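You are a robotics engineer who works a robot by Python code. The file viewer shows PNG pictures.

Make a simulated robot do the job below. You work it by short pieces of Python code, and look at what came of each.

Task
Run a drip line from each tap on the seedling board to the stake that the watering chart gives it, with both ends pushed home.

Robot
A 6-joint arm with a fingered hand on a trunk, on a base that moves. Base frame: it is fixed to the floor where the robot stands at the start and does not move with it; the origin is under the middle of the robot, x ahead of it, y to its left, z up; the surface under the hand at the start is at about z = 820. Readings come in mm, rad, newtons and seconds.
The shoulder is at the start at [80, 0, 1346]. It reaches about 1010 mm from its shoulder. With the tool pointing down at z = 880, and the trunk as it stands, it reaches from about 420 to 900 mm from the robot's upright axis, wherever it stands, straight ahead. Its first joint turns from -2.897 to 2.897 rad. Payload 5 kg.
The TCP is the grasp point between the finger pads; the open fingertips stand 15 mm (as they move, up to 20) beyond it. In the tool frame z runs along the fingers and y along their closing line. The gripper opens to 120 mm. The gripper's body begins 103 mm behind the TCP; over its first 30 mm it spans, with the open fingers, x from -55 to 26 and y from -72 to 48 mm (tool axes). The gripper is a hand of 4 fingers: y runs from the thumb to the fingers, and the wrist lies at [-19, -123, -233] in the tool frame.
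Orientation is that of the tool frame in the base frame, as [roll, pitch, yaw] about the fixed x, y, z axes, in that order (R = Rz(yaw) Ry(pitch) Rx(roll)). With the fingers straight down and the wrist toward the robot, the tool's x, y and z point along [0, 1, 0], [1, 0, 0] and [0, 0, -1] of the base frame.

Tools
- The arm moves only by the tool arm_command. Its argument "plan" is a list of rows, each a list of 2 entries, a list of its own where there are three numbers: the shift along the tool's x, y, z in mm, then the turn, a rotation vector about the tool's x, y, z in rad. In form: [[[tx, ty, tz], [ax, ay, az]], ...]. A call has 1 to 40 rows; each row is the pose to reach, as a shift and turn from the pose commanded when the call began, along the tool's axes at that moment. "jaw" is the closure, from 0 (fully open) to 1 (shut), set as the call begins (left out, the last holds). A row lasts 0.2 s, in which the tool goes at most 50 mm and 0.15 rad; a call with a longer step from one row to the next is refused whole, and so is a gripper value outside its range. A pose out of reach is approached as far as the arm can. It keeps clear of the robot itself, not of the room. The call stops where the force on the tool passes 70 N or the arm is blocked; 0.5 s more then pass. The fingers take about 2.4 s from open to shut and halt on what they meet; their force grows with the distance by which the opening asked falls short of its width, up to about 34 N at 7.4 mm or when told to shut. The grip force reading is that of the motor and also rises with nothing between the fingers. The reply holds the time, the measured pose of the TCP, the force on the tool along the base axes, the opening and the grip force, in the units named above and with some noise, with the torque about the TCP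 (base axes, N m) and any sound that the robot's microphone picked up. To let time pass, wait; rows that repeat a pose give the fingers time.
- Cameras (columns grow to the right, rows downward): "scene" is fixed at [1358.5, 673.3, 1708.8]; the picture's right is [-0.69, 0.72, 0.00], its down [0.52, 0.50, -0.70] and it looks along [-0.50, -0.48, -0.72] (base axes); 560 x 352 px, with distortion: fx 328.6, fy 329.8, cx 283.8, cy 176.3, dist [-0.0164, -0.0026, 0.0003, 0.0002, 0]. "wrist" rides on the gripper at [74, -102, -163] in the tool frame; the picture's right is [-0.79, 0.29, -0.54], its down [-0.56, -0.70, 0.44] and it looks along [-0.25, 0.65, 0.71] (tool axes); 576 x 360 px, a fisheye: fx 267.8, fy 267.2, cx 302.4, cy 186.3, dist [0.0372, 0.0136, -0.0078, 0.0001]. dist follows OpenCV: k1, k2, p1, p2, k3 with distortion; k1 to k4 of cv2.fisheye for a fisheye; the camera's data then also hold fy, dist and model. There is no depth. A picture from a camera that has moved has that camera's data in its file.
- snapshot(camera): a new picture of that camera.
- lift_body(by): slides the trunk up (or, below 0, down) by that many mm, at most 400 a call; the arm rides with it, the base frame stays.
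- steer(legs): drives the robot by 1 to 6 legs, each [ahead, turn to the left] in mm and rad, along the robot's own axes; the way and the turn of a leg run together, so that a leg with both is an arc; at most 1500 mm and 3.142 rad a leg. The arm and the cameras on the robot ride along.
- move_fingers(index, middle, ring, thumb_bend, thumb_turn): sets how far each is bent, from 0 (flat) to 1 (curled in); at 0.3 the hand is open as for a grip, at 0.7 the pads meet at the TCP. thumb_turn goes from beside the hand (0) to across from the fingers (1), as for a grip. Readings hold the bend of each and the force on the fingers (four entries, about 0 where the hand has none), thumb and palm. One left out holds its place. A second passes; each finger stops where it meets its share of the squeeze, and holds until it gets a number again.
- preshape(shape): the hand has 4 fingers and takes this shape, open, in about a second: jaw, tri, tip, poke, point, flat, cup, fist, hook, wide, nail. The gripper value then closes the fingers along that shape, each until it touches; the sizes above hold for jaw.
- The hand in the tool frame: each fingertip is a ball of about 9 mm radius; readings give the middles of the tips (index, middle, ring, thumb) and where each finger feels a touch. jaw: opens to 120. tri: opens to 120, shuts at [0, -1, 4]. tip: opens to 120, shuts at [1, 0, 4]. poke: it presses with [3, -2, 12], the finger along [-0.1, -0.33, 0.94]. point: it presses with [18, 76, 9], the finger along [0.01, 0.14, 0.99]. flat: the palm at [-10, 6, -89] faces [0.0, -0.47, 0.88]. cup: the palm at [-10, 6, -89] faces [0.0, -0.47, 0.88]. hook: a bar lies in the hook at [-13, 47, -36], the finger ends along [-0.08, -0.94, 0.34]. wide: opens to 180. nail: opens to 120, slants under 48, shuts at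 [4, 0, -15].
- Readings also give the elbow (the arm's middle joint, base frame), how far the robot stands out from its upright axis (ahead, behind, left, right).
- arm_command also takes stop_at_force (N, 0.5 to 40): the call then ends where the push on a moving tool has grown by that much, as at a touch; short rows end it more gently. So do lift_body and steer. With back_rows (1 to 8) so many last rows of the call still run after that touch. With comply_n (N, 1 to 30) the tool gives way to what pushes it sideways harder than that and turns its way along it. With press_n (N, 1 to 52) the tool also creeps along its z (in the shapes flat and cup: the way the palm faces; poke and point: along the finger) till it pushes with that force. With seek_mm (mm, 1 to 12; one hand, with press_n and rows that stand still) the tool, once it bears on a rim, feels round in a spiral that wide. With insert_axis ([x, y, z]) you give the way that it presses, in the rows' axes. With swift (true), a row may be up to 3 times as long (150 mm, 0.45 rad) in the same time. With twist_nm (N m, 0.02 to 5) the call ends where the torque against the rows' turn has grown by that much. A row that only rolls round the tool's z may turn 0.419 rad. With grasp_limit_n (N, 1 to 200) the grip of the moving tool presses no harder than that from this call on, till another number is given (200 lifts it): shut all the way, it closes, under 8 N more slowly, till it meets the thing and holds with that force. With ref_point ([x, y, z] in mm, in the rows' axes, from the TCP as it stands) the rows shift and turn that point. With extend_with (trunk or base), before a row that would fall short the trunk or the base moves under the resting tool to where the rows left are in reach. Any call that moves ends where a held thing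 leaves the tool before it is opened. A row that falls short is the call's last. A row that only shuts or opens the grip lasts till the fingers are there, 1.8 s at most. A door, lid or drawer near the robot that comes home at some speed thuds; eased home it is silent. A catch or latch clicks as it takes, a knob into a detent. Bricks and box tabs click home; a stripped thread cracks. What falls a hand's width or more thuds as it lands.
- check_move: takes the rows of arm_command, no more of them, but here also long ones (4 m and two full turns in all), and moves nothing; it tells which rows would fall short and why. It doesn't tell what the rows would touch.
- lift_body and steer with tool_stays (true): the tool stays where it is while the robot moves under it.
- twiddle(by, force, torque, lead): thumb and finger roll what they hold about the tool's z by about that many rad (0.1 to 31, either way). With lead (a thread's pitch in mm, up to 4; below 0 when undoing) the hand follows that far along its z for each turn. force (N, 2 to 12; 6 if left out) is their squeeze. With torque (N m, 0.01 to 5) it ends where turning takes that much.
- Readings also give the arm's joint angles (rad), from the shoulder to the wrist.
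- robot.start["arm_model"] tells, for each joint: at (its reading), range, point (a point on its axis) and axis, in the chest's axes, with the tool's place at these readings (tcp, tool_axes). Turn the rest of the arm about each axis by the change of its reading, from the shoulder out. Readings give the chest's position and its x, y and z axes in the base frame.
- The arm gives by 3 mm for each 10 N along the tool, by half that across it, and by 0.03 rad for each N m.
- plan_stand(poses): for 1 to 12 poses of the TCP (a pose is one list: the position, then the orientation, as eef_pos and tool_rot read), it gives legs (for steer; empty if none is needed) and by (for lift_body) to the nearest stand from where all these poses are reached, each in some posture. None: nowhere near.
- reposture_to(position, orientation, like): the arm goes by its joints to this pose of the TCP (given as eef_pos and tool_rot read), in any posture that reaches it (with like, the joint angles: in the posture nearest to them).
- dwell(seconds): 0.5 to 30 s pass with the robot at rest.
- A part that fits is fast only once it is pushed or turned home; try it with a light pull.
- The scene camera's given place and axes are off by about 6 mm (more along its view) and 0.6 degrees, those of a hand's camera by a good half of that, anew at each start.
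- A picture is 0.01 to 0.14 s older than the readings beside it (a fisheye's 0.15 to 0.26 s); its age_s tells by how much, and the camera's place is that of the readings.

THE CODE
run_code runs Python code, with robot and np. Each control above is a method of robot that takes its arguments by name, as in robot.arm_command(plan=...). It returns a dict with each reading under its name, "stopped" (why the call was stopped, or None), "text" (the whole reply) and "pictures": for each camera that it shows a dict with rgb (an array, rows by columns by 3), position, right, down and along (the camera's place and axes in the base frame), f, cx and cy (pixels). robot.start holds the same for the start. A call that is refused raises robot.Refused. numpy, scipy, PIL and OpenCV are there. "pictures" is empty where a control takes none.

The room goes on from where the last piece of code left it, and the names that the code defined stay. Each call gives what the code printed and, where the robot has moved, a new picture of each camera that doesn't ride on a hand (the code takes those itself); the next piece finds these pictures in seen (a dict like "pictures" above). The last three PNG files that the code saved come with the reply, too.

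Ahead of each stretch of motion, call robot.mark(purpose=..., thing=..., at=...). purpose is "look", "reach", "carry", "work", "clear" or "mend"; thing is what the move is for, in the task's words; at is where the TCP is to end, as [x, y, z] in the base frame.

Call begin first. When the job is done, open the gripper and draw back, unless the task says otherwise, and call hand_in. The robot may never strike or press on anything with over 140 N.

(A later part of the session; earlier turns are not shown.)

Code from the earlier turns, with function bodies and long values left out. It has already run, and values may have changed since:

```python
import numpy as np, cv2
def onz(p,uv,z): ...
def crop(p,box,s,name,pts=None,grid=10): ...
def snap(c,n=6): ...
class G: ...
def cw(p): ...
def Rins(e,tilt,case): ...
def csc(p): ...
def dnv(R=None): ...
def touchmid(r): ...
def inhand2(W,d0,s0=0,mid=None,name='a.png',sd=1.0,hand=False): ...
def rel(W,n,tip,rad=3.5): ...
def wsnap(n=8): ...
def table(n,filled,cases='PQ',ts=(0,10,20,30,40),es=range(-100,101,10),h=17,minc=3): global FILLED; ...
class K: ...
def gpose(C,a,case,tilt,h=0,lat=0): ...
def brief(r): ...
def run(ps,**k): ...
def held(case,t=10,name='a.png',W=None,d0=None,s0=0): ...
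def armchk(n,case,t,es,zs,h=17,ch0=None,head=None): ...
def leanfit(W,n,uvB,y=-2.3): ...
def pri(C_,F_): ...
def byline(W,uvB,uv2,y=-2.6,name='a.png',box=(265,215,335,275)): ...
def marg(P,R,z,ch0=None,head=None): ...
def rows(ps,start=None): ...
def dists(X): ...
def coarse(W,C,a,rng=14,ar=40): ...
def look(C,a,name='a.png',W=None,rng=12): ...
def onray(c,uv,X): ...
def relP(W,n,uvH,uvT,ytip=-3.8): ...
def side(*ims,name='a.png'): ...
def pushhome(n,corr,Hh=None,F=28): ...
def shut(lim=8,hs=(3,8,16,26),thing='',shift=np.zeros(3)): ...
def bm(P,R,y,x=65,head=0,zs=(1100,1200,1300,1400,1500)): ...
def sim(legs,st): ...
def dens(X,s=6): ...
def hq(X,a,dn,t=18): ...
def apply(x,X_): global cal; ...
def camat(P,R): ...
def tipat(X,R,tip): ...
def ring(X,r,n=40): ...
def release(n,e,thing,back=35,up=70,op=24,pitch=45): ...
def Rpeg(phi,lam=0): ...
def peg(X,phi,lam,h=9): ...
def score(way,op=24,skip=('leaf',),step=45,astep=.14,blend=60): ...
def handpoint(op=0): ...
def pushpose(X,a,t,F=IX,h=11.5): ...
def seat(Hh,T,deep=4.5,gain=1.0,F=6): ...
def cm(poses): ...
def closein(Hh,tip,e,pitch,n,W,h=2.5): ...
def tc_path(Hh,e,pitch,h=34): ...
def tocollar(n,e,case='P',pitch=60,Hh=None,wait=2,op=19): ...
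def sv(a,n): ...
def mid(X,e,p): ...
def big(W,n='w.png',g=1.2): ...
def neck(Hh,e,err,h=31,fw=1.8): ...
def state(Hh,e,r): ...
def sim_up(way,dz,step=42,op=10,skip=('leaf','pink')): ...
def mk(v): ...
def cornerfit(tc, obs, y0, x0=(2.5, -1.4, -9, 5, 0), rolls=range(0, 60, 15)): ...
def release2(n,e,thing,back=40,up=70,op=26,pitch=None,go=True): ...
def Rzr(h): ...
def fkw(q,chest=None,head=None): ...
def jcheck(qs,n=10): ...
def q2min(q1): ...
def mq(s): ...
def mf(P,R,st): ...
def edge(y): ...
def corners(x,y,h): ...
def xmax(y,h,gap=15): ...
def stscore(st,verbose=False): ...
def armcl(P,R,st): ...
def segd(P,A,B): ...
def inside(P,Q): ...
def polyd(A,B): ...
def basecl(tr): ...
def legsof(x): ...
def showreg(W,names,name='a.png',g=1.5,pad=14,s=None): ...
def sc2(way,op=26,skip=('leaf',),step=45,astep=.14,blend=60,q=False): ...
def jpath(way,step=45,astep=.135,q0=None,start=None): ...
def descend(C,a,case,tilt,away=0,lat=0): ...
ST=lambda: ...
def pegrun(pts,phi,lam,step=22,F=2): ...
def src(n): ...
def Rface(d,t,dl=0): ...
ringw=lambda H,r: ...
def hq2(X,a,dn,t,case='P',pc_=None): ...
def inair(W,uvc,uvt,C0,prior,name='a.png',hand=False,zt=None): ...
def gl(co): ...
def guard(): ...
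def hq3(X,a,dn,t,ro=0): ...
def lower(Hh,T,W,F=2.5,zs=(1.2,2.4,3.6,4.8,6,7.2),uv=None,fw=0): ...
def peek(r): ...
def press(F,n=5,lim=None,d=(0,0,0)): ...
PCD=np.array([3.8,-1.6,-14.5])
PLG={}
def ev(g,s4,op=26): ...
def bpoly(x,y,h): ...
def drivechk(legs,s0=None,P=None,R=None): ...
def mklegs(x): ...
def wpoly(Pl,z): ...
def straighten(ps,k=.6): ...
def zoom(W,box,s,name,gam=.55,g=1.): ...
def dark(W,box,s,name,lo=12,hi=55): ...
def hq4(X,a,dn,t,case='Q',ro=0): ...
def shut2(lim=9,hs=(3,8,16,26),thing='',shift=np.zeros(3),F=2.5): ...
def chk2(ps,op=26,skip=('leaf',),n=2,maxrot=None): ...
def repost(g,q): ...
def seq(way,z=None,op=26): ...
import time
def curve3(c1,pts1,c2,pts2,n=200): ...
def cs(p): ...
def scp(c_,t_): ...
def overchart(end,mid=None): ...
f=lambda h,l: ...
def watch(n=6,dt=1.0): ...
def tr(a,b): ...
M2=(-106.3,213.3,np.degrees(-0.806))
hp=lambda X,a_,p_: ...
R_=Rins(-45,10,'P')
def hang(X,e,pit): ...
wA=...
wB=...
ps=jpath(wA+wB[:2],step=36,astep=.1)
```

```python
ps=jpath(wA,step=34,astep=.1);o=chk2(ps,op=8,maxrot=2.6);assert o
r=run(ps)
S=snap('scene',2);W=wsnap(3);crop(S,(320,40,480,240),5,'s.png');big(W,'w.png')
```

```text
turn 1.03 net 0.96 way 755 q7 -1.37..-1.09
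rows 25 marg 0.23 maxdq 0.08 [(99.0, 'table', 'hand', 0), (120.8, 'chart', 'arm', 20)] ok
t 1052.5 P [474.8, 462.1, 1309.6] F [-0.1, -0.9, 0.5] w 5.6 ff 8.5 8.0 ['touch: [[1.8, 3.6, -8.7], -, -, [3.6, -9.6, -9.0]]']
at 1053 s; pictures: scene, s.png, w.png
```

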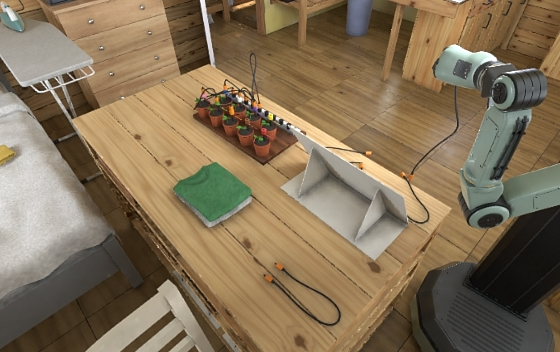

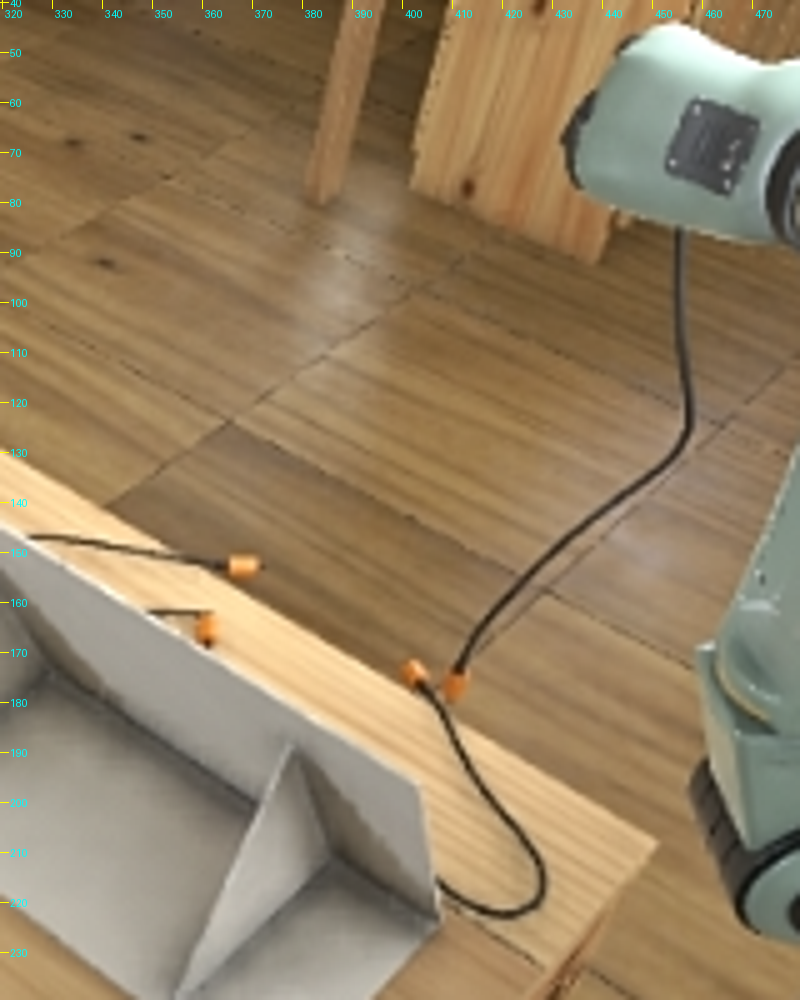

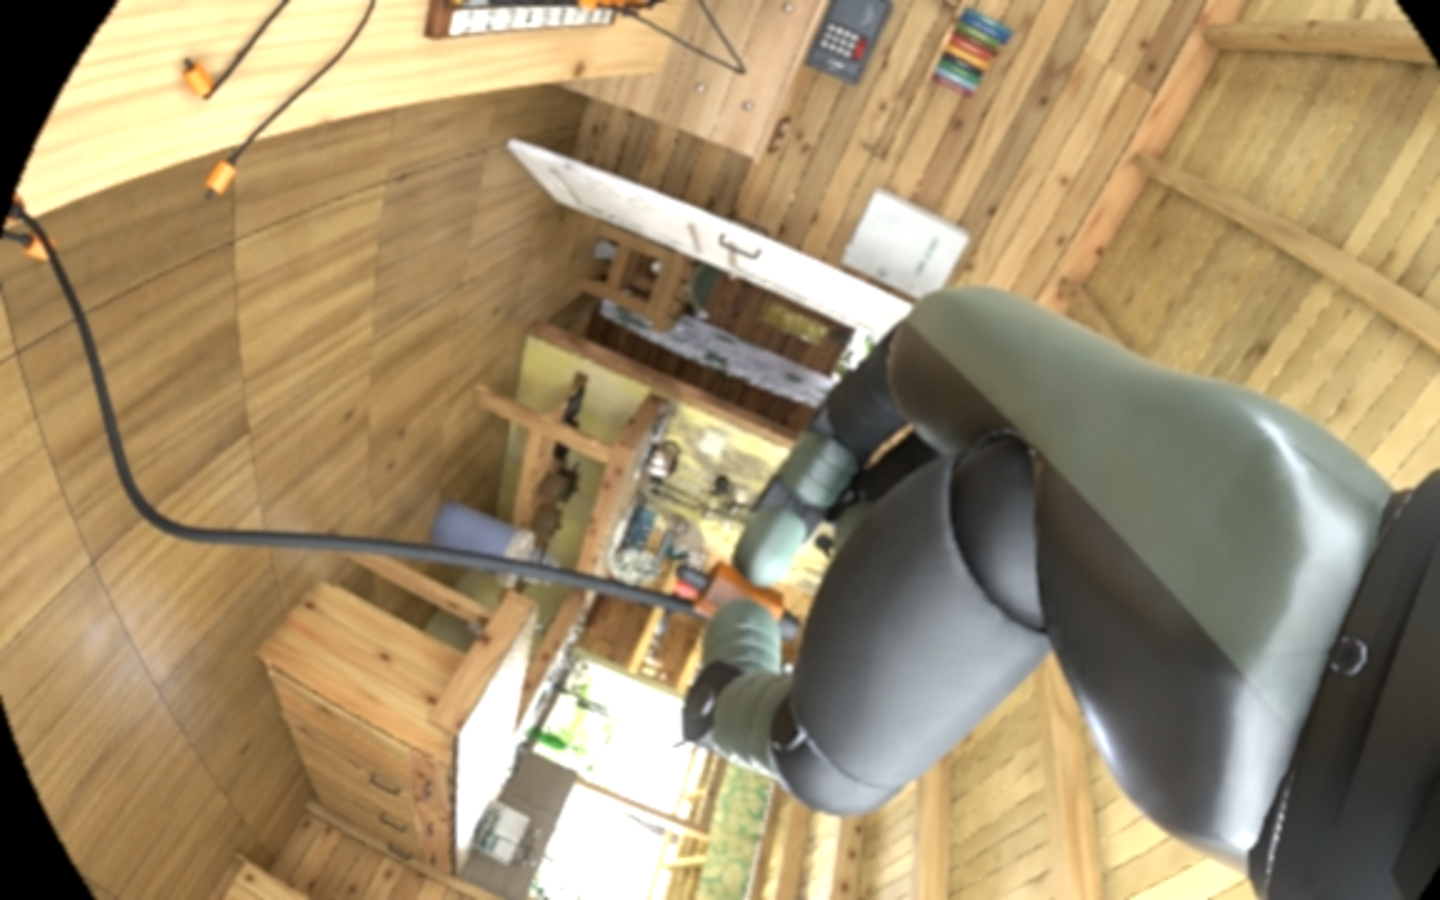

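```python
S=snap('scene',4);W=wsnap(4);crop(S,(390,100,470,200),8,'s.png');zoom(W,(0,60,80,160),8,'w.png')
cS=csc(S);c=cw(W)
print(tr((411.5,173),(8,85)),tr((457,125),(64,209)))
wB=[hq4((480,425,1255),188,-73,0),hq4((510,455,1170),190,-70,0),hq4((545,505,1075),196,-63,0),hq4((510,505,985),208,-48,0),hq4((455,495,905),222,-28,0),hq4((420,497,850),230,-15,0)]
print(seq(wB))
```

```text
(array([464.92, 440.35, 898.89]), [array([-0.02, -0.03]), array([-0.08,  0.01])]) (array([ 438.81,  509.67, 1123.1 ]), [array([0.39, 1.18]), array([4.14, 0.19])])
[(0.26, -1.8, -1.1, 139), (0.23, -1.8, -0.9, 112), (0.18, -1.8, -0.7, 97), (0.16, -1.8, -0.6, 105), (0.15, -1.7, -0.7, 123), (0.19, -1.7, -0.9, 129)]
at 1053 s; pictures: s.png, w.png
```

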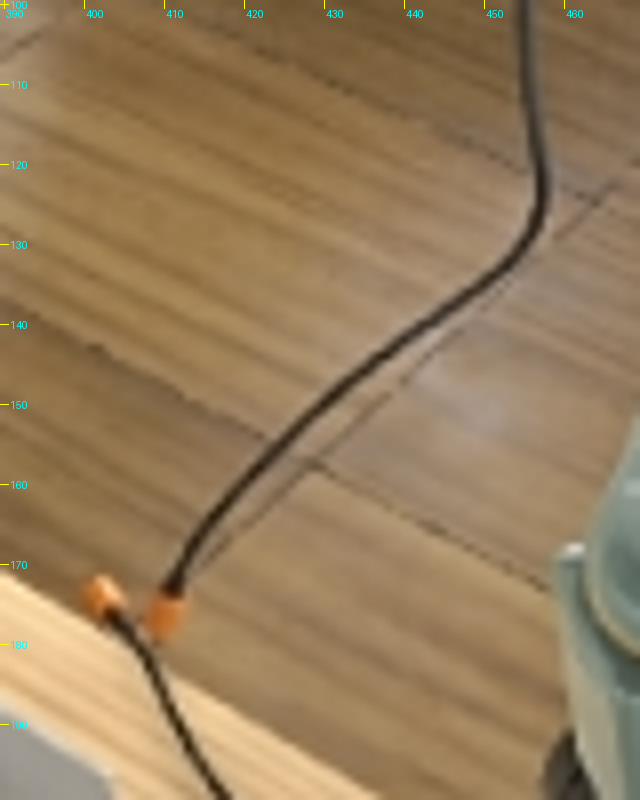

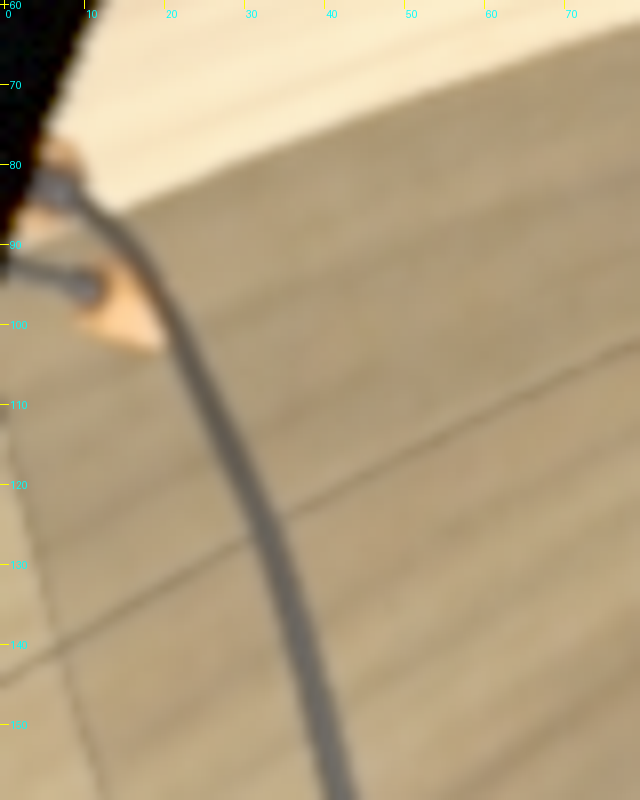

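```python
wB=[hq4((502,410,1275),190,-74,0),hq4((535,440,1180),194,-70,0),hq4((575,485,1085),204,-63,0),hq4((535,495,1005),210,-50,0)]
print(seq(wB));ps=jpath(wB,step=22,astep=.09);o=chk2(ps,op=8,maxrot=2.6);assert o
r=run(ps)
S=snap('scene',3);W=wsnap(3);crop(S,(330,110,490,250),6,'s.png');big(W,'w.png')
```

```text
[(0.28, -1.7, -1.1, 133), (0.25, -1.8, -0.9, 106), (0.23, -1.8, -0.8, 76), (0.19, -1.8, -0.7, 90)]
turn 0.60 net 0.54 way 384 q7 -1.27..-0.67
rows 20 marg 0.19 maxdq 0.09 [(73.4, 'chart', 'hand', 15), (99.0, 'table', 'hand', 0)] ok
t 1057.6 P [526.6, 487.5, 1000.4] F [-0.5, -0.1, -0.5] w 5.6 ff 8.4 8.2 ['touch: [[2.8, 4.9, -9.0], -, -, [3.7, -8.9, -9.0]]']
at 1058 s; pictures: scene, s.png, w.png
```

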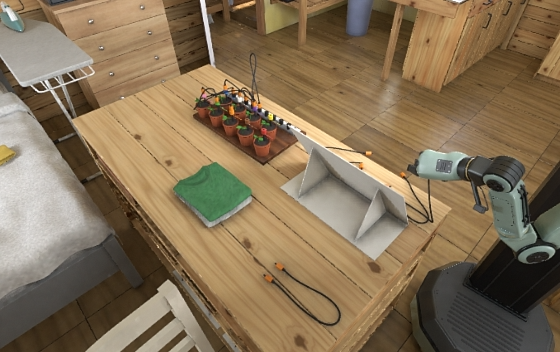

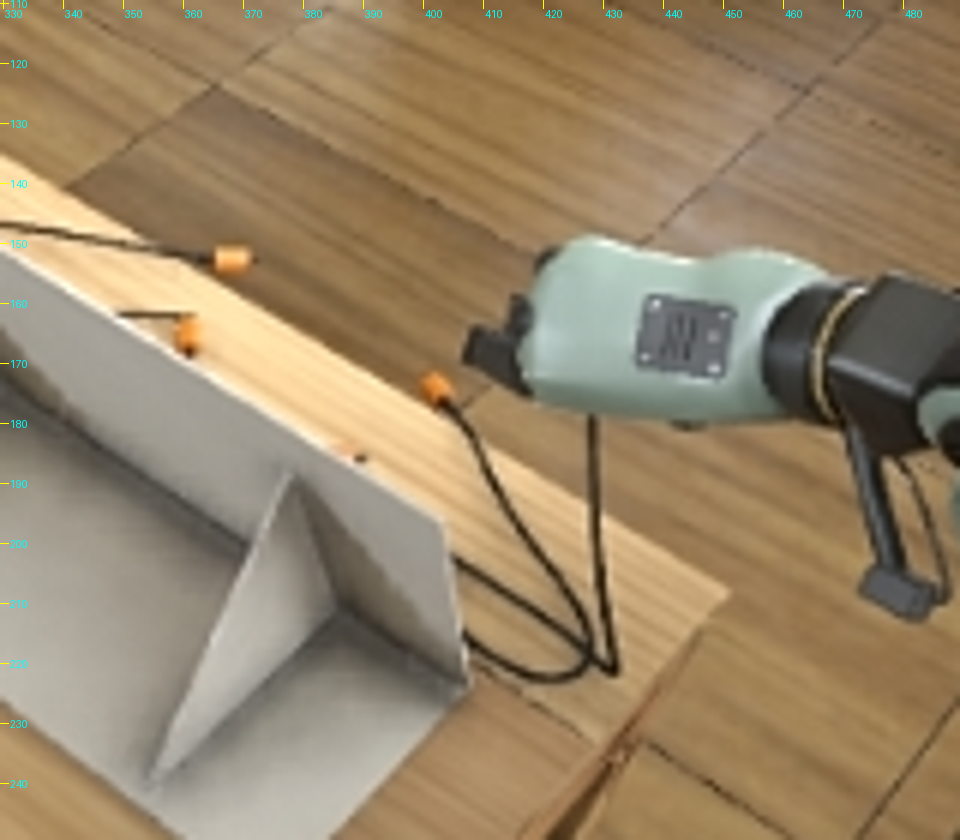

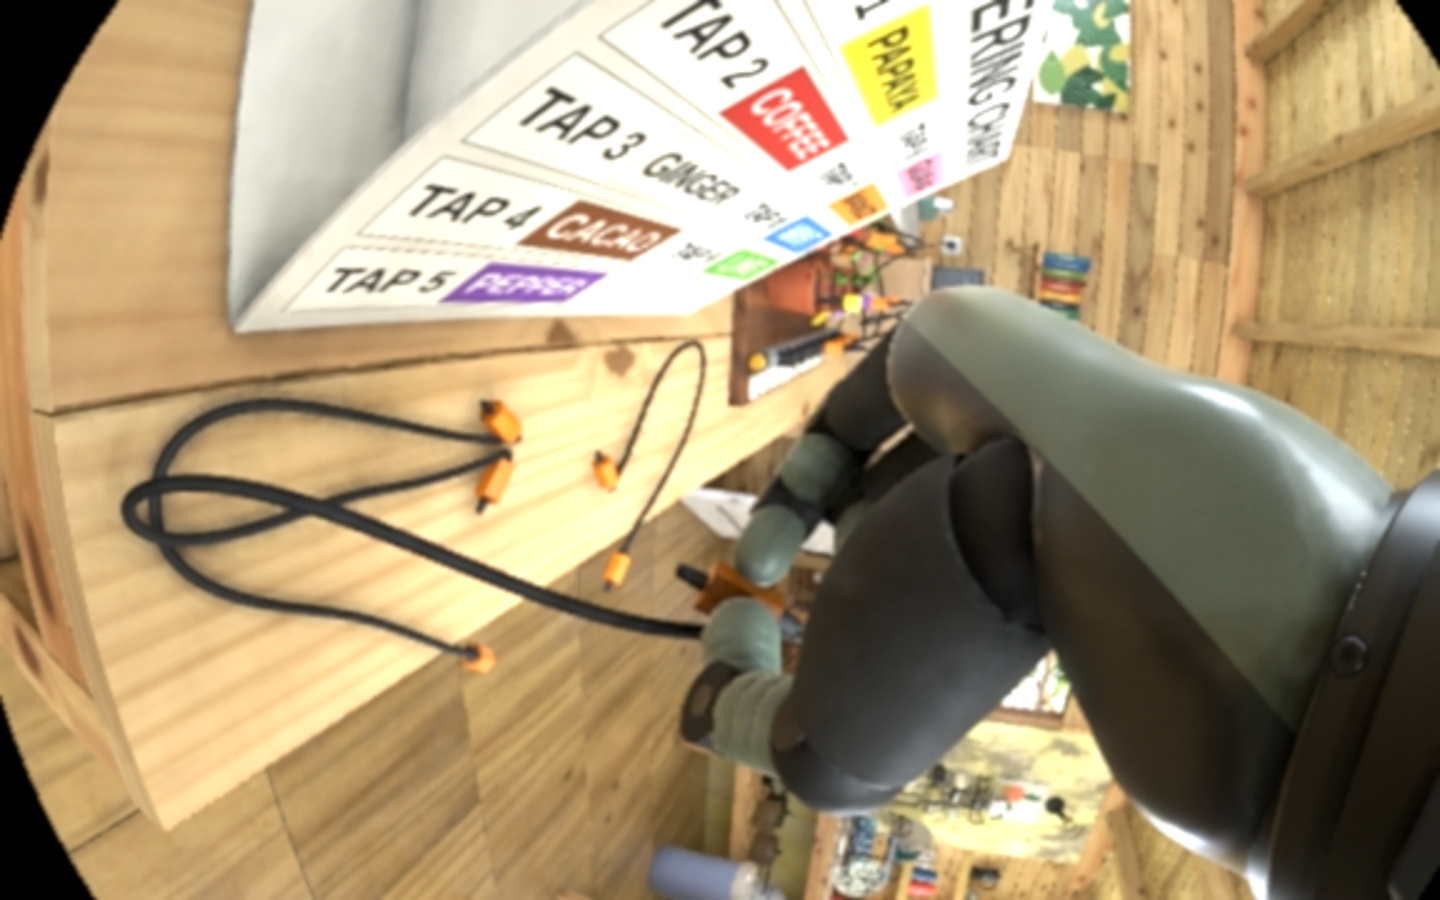

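```python
wB=[hq4((490,480,945),218,-40,0),hq4((445,478,885),226,-25,0),hq4((420,484,850),230,-15,0),hq4((414,486,840),231,-12,0)]
print(seq(wB));ps=jpath(wB,step=20,astep=.08);o=chk2(ps,op=8,maxrot=2.6);assert o
r=run(ps)
S=snap('scene',3);W=wsnap(3);crop(S,(330,110,490,250),6,'s.png');big(W,'w.png')
```

```text
[(0.15, -1.7, -0.7, 108), (0.24, -1.6, -0.8, 121), (0.19, -1.7, -0.9, 129), (0.15, -1.7, -0.9, 130)]
turn 0.77 net 0.75 way 209 q7 -0.92..-0.67
rows 13 marg 0.15 maxdq 0.13 [(34.5, 'table', 'hand', 12), (93.9, 'chart', 'hand', 0)] ok
t 1060.5 P [410.1, 477.7, 830.8] F [-0.5, -0.1, 0.5] w 5.6 ff 8.5 8.3 ['touch: [[2.6, 4.0, -9.4], -, -, [1.3, -9.1, -8.3]]']
at 1061 s; pictures: scene, s.png, w.png
```

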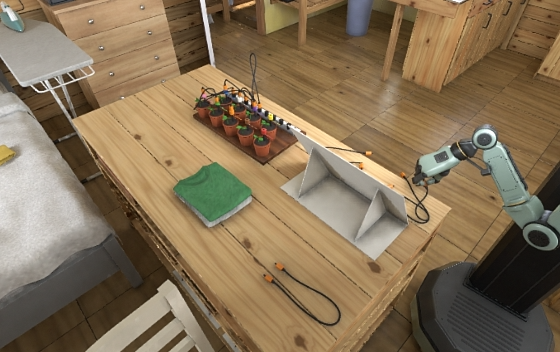

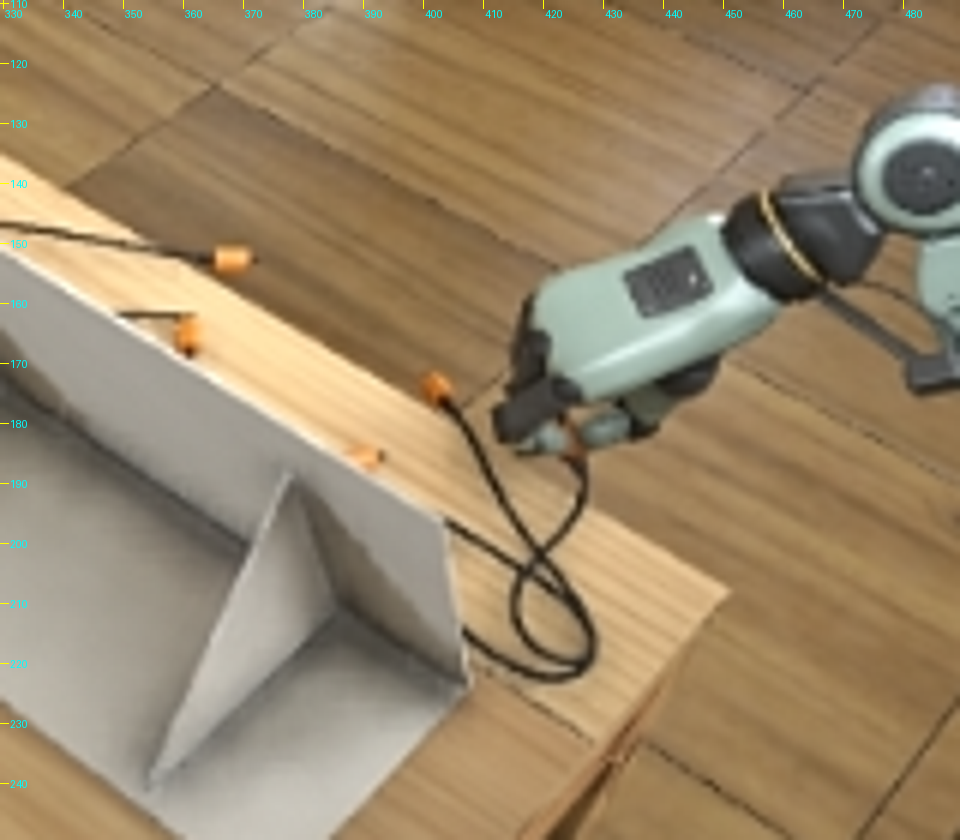

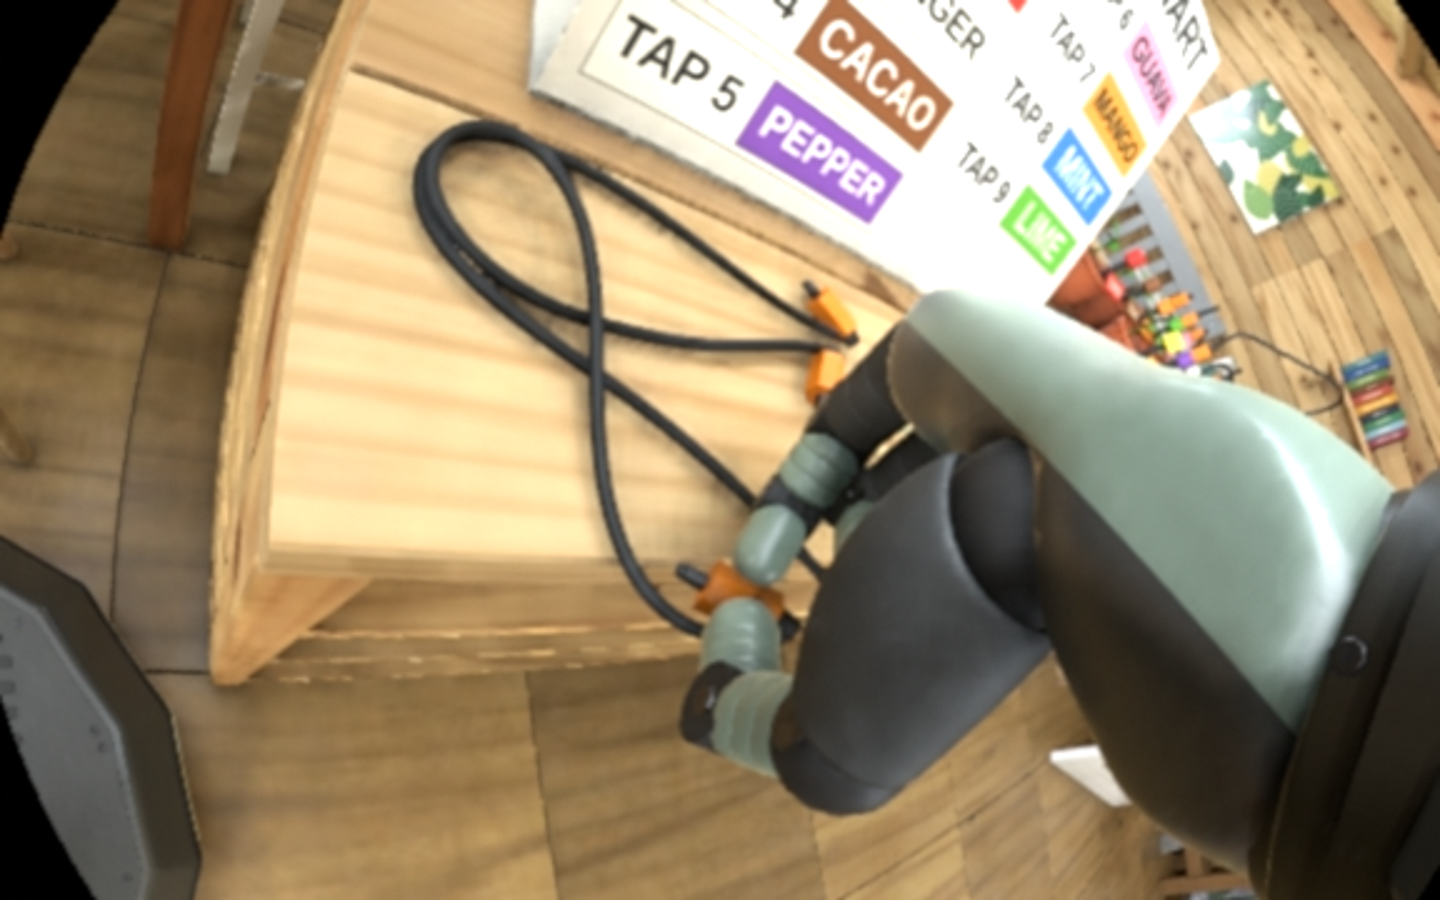

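```python
c=cw(W)
P_=[onz(c,np.array(u)/2.5-.3,z) for u,z in (((575,200),838),((596,320),833),((597,400),829),((602,480),826),((618,545),825),((650,595),826),((700,632),830))]
J=G.P+G.R@np.array([-17,-2,-7.]);P_.append(J)
for p in P_: print(p.round())
for u in ((400,560),(600,562)): print(onz(c,np.array(u)/2.5-.3,820.5).round())
zoom(wsnap(10),(230,195,340,275),9,'w.png')
```

```text
[537. 524. 838.]
[497. 517. 833.]
[473. 518. 829.]
[450. 517. 826.]
[432. 515. 825.]
[417. 507. 826.]
[405. 496. 830.]
[400. 467. 840.]
[430. 574. 820.]
[428. 518. 820.]
at 1061 s; pictures: w.png
```

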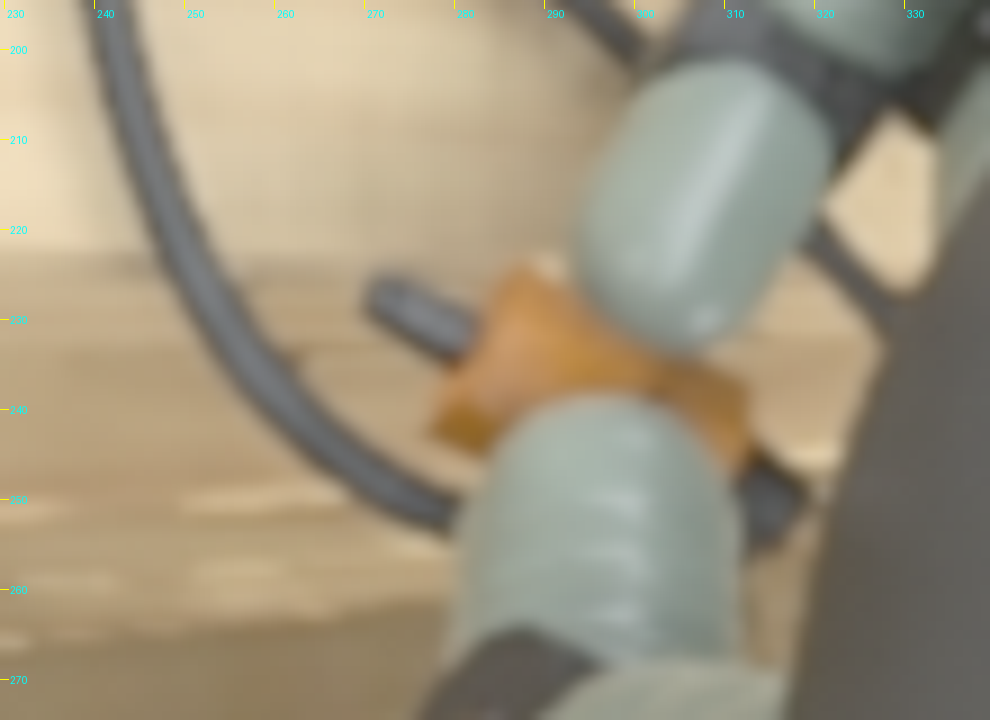

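```python
P=G.cP.copy();R=G.cR
r=run([(P+[8,3,1],R),(P+[16,6,1],R)])
P=G.cP.copy()
robot.mark(purpose='clear',thing='drip line',at=(P+[0,0,40]).round().tolist())
r=run([(P+[0,0,z],R) for z in (0,0,2,10,24,40)],jaw=1-28/120)
time.sleep(1.5)
W=wsnap(6);big(W,'w.png');S=snap('scene',6);crop(S,(330,110,490,250),6,'s.png')
```

```text
t 1061.3 P [426.8, 485.3, 830.3] F [-0.1, 0.2, 1.0] w 5.6 ff 8.4 8.1 ['touch: [[2.9, 4.3, -9.2], -, -, [1.8, -8.7, -8.7]]'] 
t 1063.6 P [428.9, 487.2, 871.5] F [0.0, -0.1, -0.7] w 29.6 ff 0.1 0.1 []
at 1064 s; pictures: scene, w.png, s.png
```

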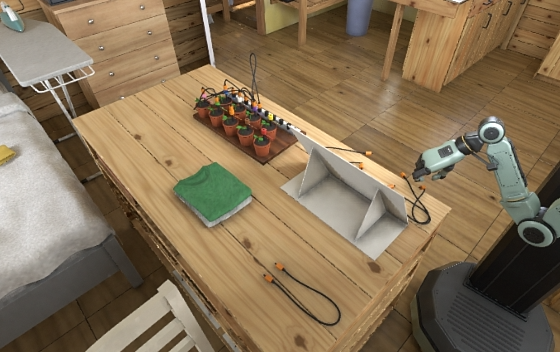

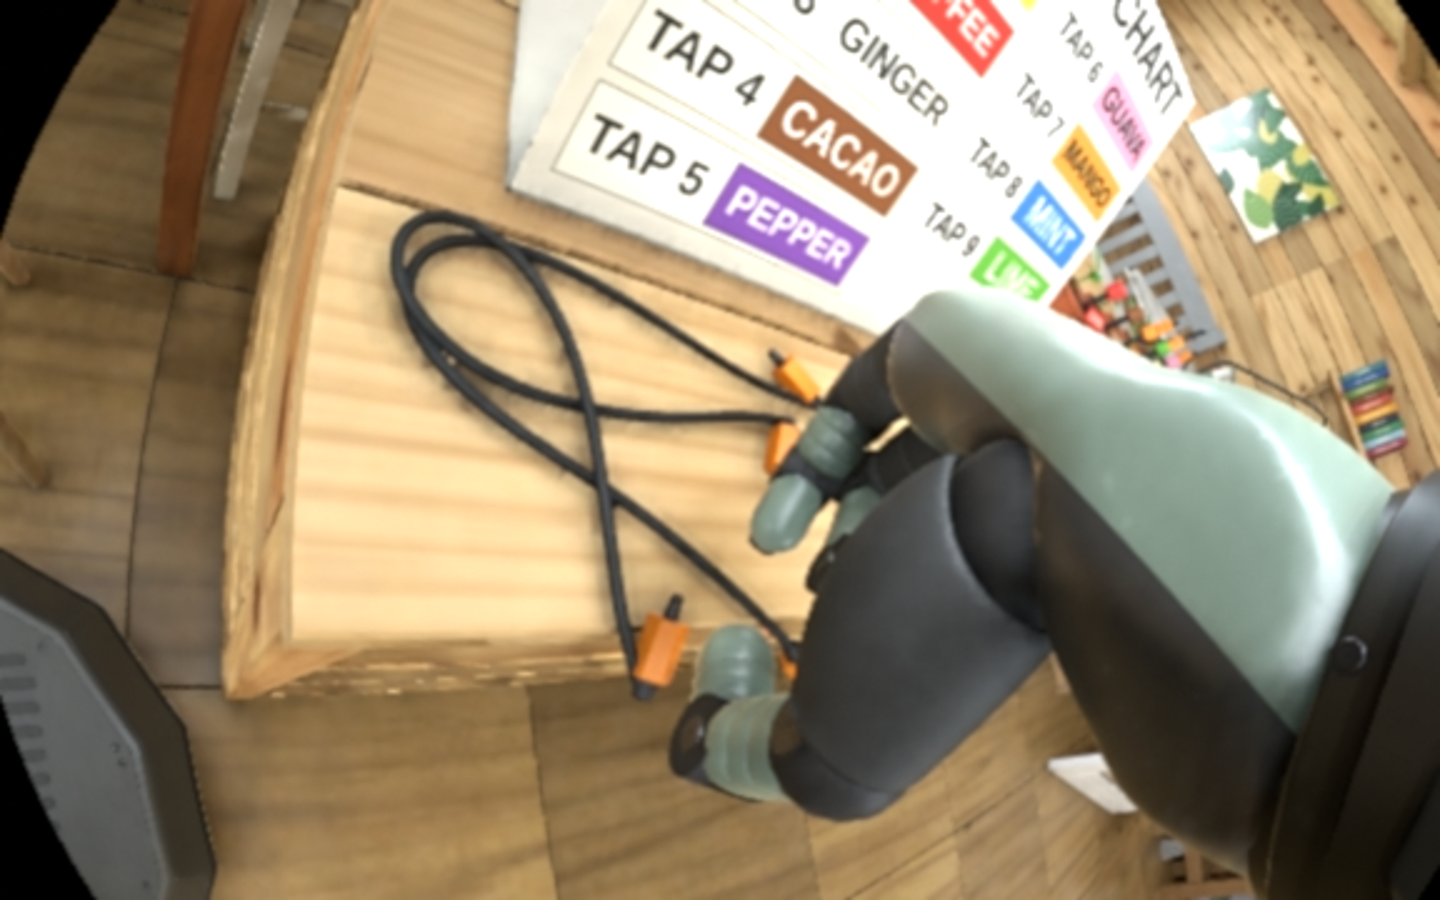

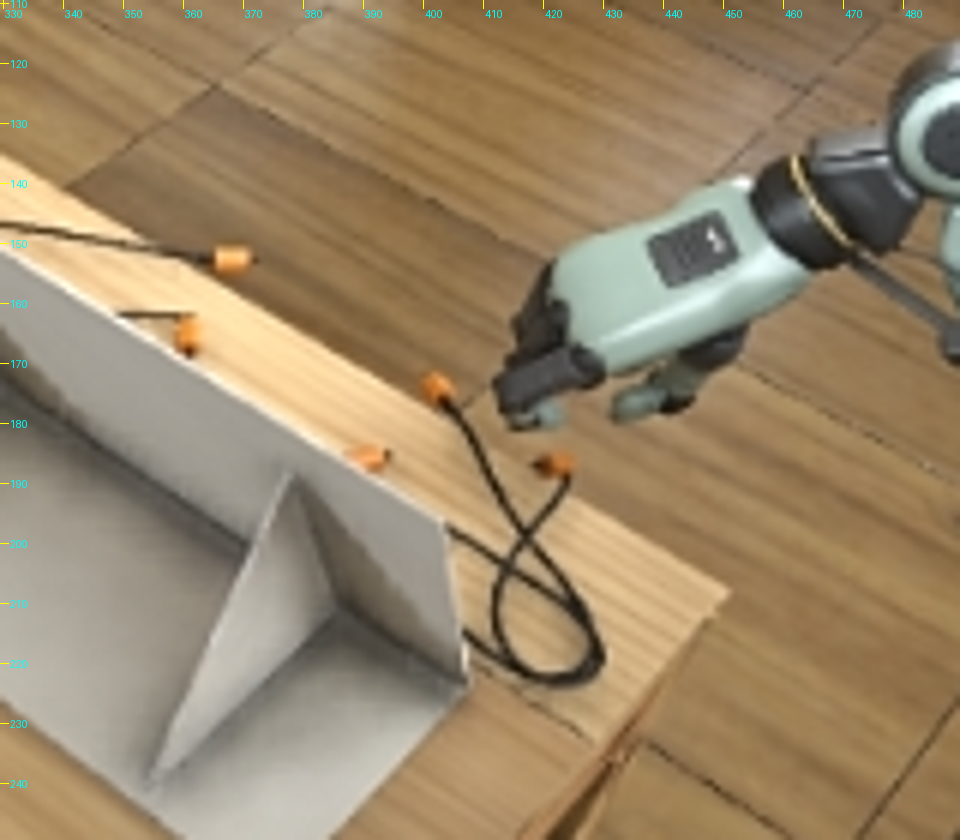

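```python
W=wsnap(10);c=cw(W);f=lambda u,z:onz(c,np.array(u)/2.5-.3,z)
pts=dict(tip=f((678,596),828),front=f((670,620),828),centre=f((661,650),828),joint=f((641,695),828))
for k,v in pts.items(): print(k,v.round(1))
print('I leg',[f(u,z)[:2].round().tolist() for u,z in(((634,670),827),((622,620),827),((613,560),828),((606,500),830),((592,420),834))])
print('H leg',[f(u,823.5)[:2].round().tolist() for u in((560,455),(620,500),(680,545),(730,590),(770,628),(790,655))])
print('edge',f((500,638),820.5).round(),f((600,634),820.5).round())
```

```text
tip [439.9 472.4 828. ]
front [431.6 478.  828. ]
centre [421.6 484.3 828. ]
joint [407.8 496.  828. ]
I leg [[416.0, 496.0], [434.0, 498.0], [454.0, 498.0], [475.0, 498.0], [503.0, 502.0]]
H leg [[493.0, 511.0], [477.0, 488.0], [460.0, 463.0], [441.0, 442.0], [423.0, 424.0], [410.0, 415.0]]
edge [432. 540. 820.] [430. 503. 820.]
at 1064 s; pictures: none, as the robot has not moved
```

```python
R=hq4((0,0,0),226,-10,0)[1];tp=np.array([7,38,-3.])
g=(np.array([453,484,866.])-R@tp,R);print(seq([g,(np.array([424,467,832.])-R@tp,R)]))
ps=jpath([g],step=12,astep=.03)
robot.mark(purpose='mend',thing='drip line',at=(np.array([424,467,832.])-R@tp).round().tolist())
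r=run(ps,jaw=1-58/120)
Ft=np.array(r['fingertips']);print(Ft,(G.P+Ft@G.R.T).round(1))
W=wsnap(4);big(W,'w.png')
```

```text
[(0.17, -1.8, -0.8, 143), (0.1, -1.7, -0.9, 152)]
t 1065.3 P [421.4, 504.1, 863.8] F [1.1, -0.4, 0.3] w 58.3 ff 0.1 0.1 [] 
[[  1.5  38.3  -6.8]
 [-10.9  -3.3 -54.9]
 [-32.7  -8.9 -66.1]
 [  1.8 -38.8  -7.7]] [[450.8 479.4 870.4]
 [417.9 505.6 919.7]
 [400.2 495.5 934.5]
 [395.6 533.3 870.9]]
at 1065 s; pictures: scene, w.png
```

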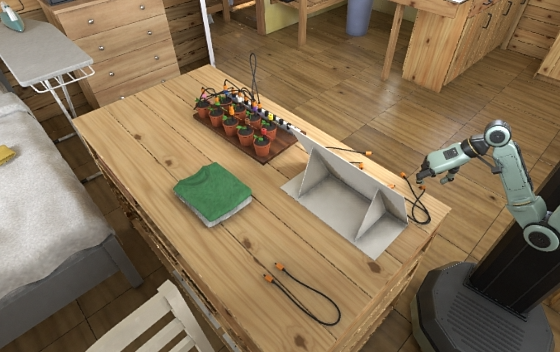

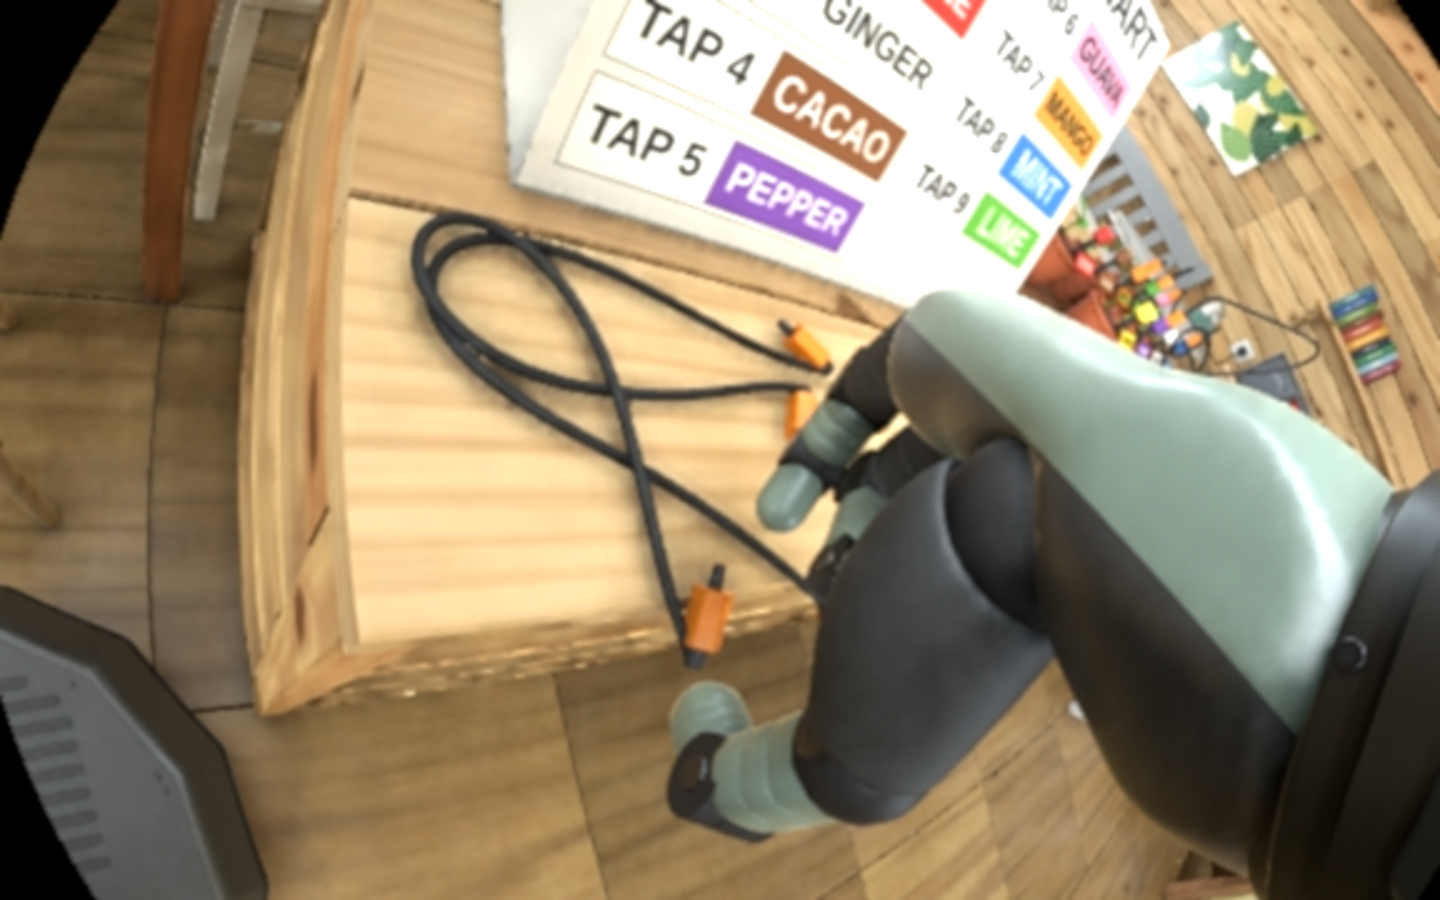

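```python
T_=G.P+G.R@Ft[0];P=G.cP.copy();R=G.cR
pts=[(452,483,855),(452,483,840),(451.5,483,833.5),(444,479,833),(436,474,833),(428,470,833),(421,467,834),(418,466,845),(418,466,865),(418,466,880)]
r=run([(P+np.array(p)-T_,R) for p in pts])
time.sleep(2);W=wsnap(4);big(W,'w.png');S=snap('scene',10);crop(S,(330,110,490,250),6,'s.png')
```

```text
t 1067.7 P [388.6, 492.7, 873.4] F [0.5, -0.7, -0.2] w 58.3 ff 0.1 0.1 []
at 1069 s; pictures: scene, w.png, s.png
```

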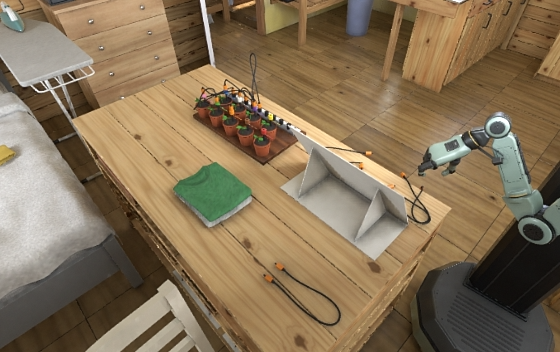

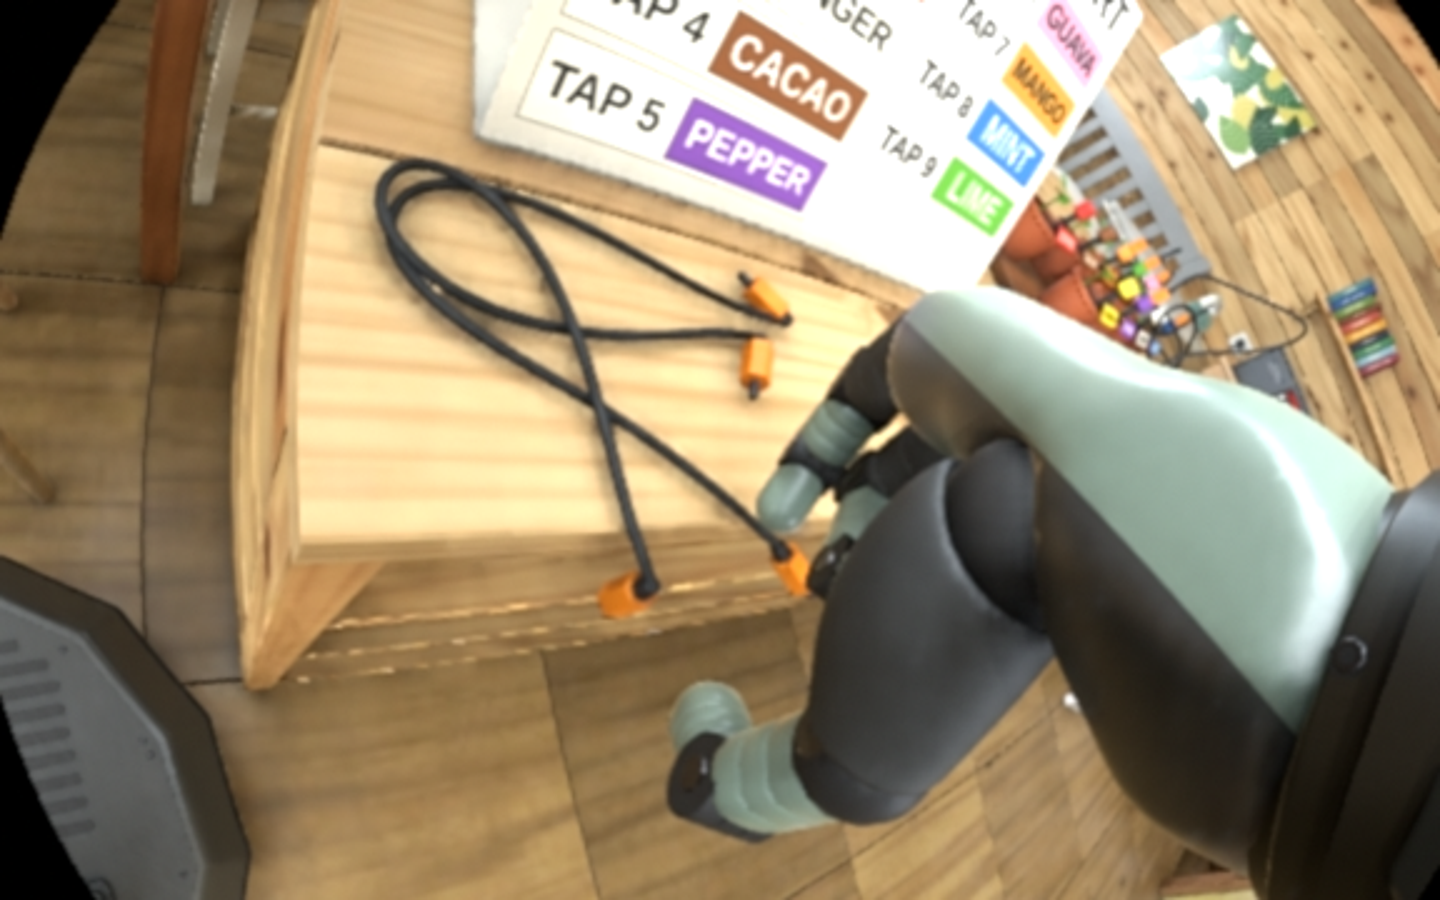

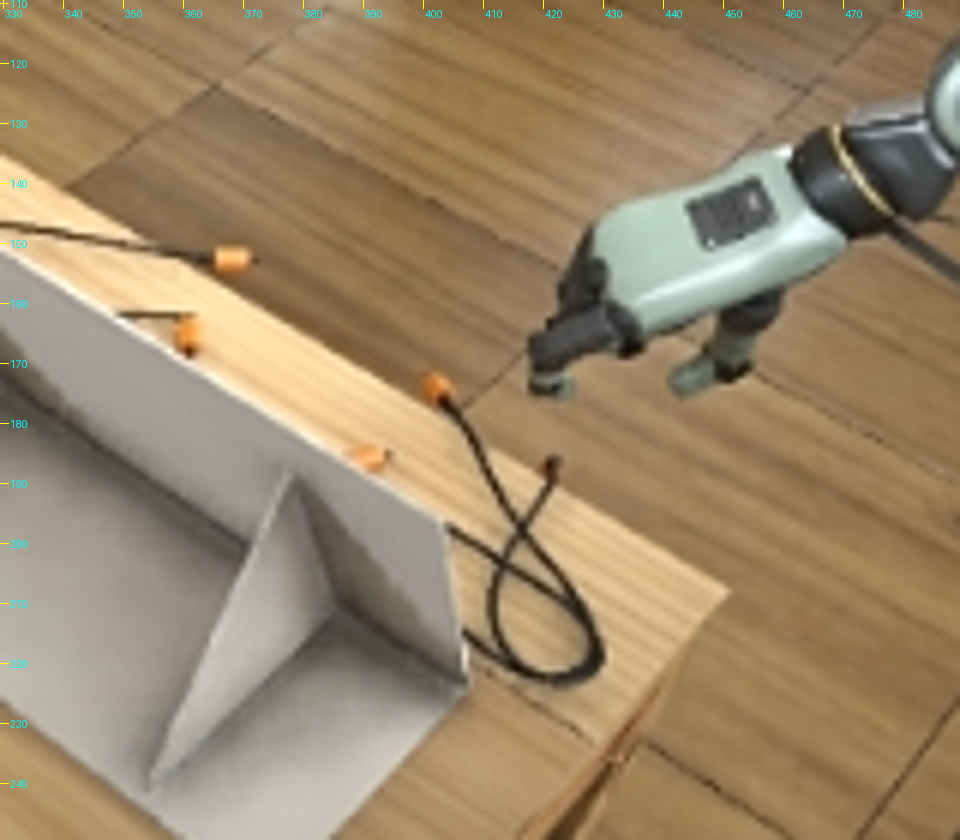

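```python
cS=csc(S);c=cw(W)
PLG['I2']=(tr((421.5,186.5),np.array((648,585))/2.5-.3)[0],0);print(PLG['I2'])
crop(S,(255,252,350,335),12,'s.png')
Fpx=[(284,270),(295,280),(310,288),(324,295),(335,304),(339.3,314),(336,322),(328,324.2),(318,321),(300,306),(285,291),(273,281)]
F3=np.array([onz(cS,u,823.5) for u in Fpx]);print(F3[:,:2].round().tolist())
for n,(c_,t_) in dict(F2=((279,265.8),(274.8,263.2)),F1=((267.7,277.8),(263.7,274.7))).items():
    PLG[n]=scp(c_,t_);print(n,PLG[n][0].round(1),round(PLG[n][1]))
tp=Ft[0].copy()
def fing(X,a_,p_): R=hq4((0,0,0),a_,p_,0)[1];return (np.array(X,float)-R@tp,R)
way=[hq4((430,450,960),220,-25,0),hq4((500,425,1060),210,-48,0),hq4((615,420,1145),208,-60,0),hq4((770,440,1165),214,-60,0),hq4((900,490,1080),226,-42,0),fing((1015,510,930),242,-22),fing((1020,512,860),246,-20),fing((1020,512,831),246,-20),fing((1062,592,831),250,-22)]
print(seq(way,op=58));ps=jpath(way[:-2],step=47,astep=.14);o=chk2(ps,op=58,maxrot=2.6)
```

```text
(array([408.92, 479.11, 810.84]), 0)
[[1013.0, 336.0], [1015.0, 381.0], [1004.0, 429.0], [993.0, 471.0], [993.0, 509.0], [1007.0, 534.0], [1030.0, 540.0], [1049.0, 528.0], [1061.0, 504.0], [1063.0, 442.0], [1059.0, 382.0], [1060.0, 336.0]]
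F2 [1014.9  317.3  828. ] 279
F1 [1065.3  319.7  828. ] 274
[(0.14, -1.9, -0.7, 163), (0.18, -1.8, -0.8, 146), (0.23, -1.8, -0.8, 89), (0.26, -1.7, -0.7, 74), (0.27, -1.7, -0.4, 97), (0.52, -1.5, -0.2, 141), (0.68, -1.3, -0.3, 129), (0.75, -1.3, -0.3, 133), (0.74, -1.3, -0.2, 207)]
turn 1.98 net 0.39 way 950 q7 -0.84..-0.25
rows 23 marg 0.14 maxdq 0.23 [(53.8, 'table', 'hand', 22), (62.7, 'chart', 'hand', 13)] ok
at 1069 s; pictures: scene, s.png
```

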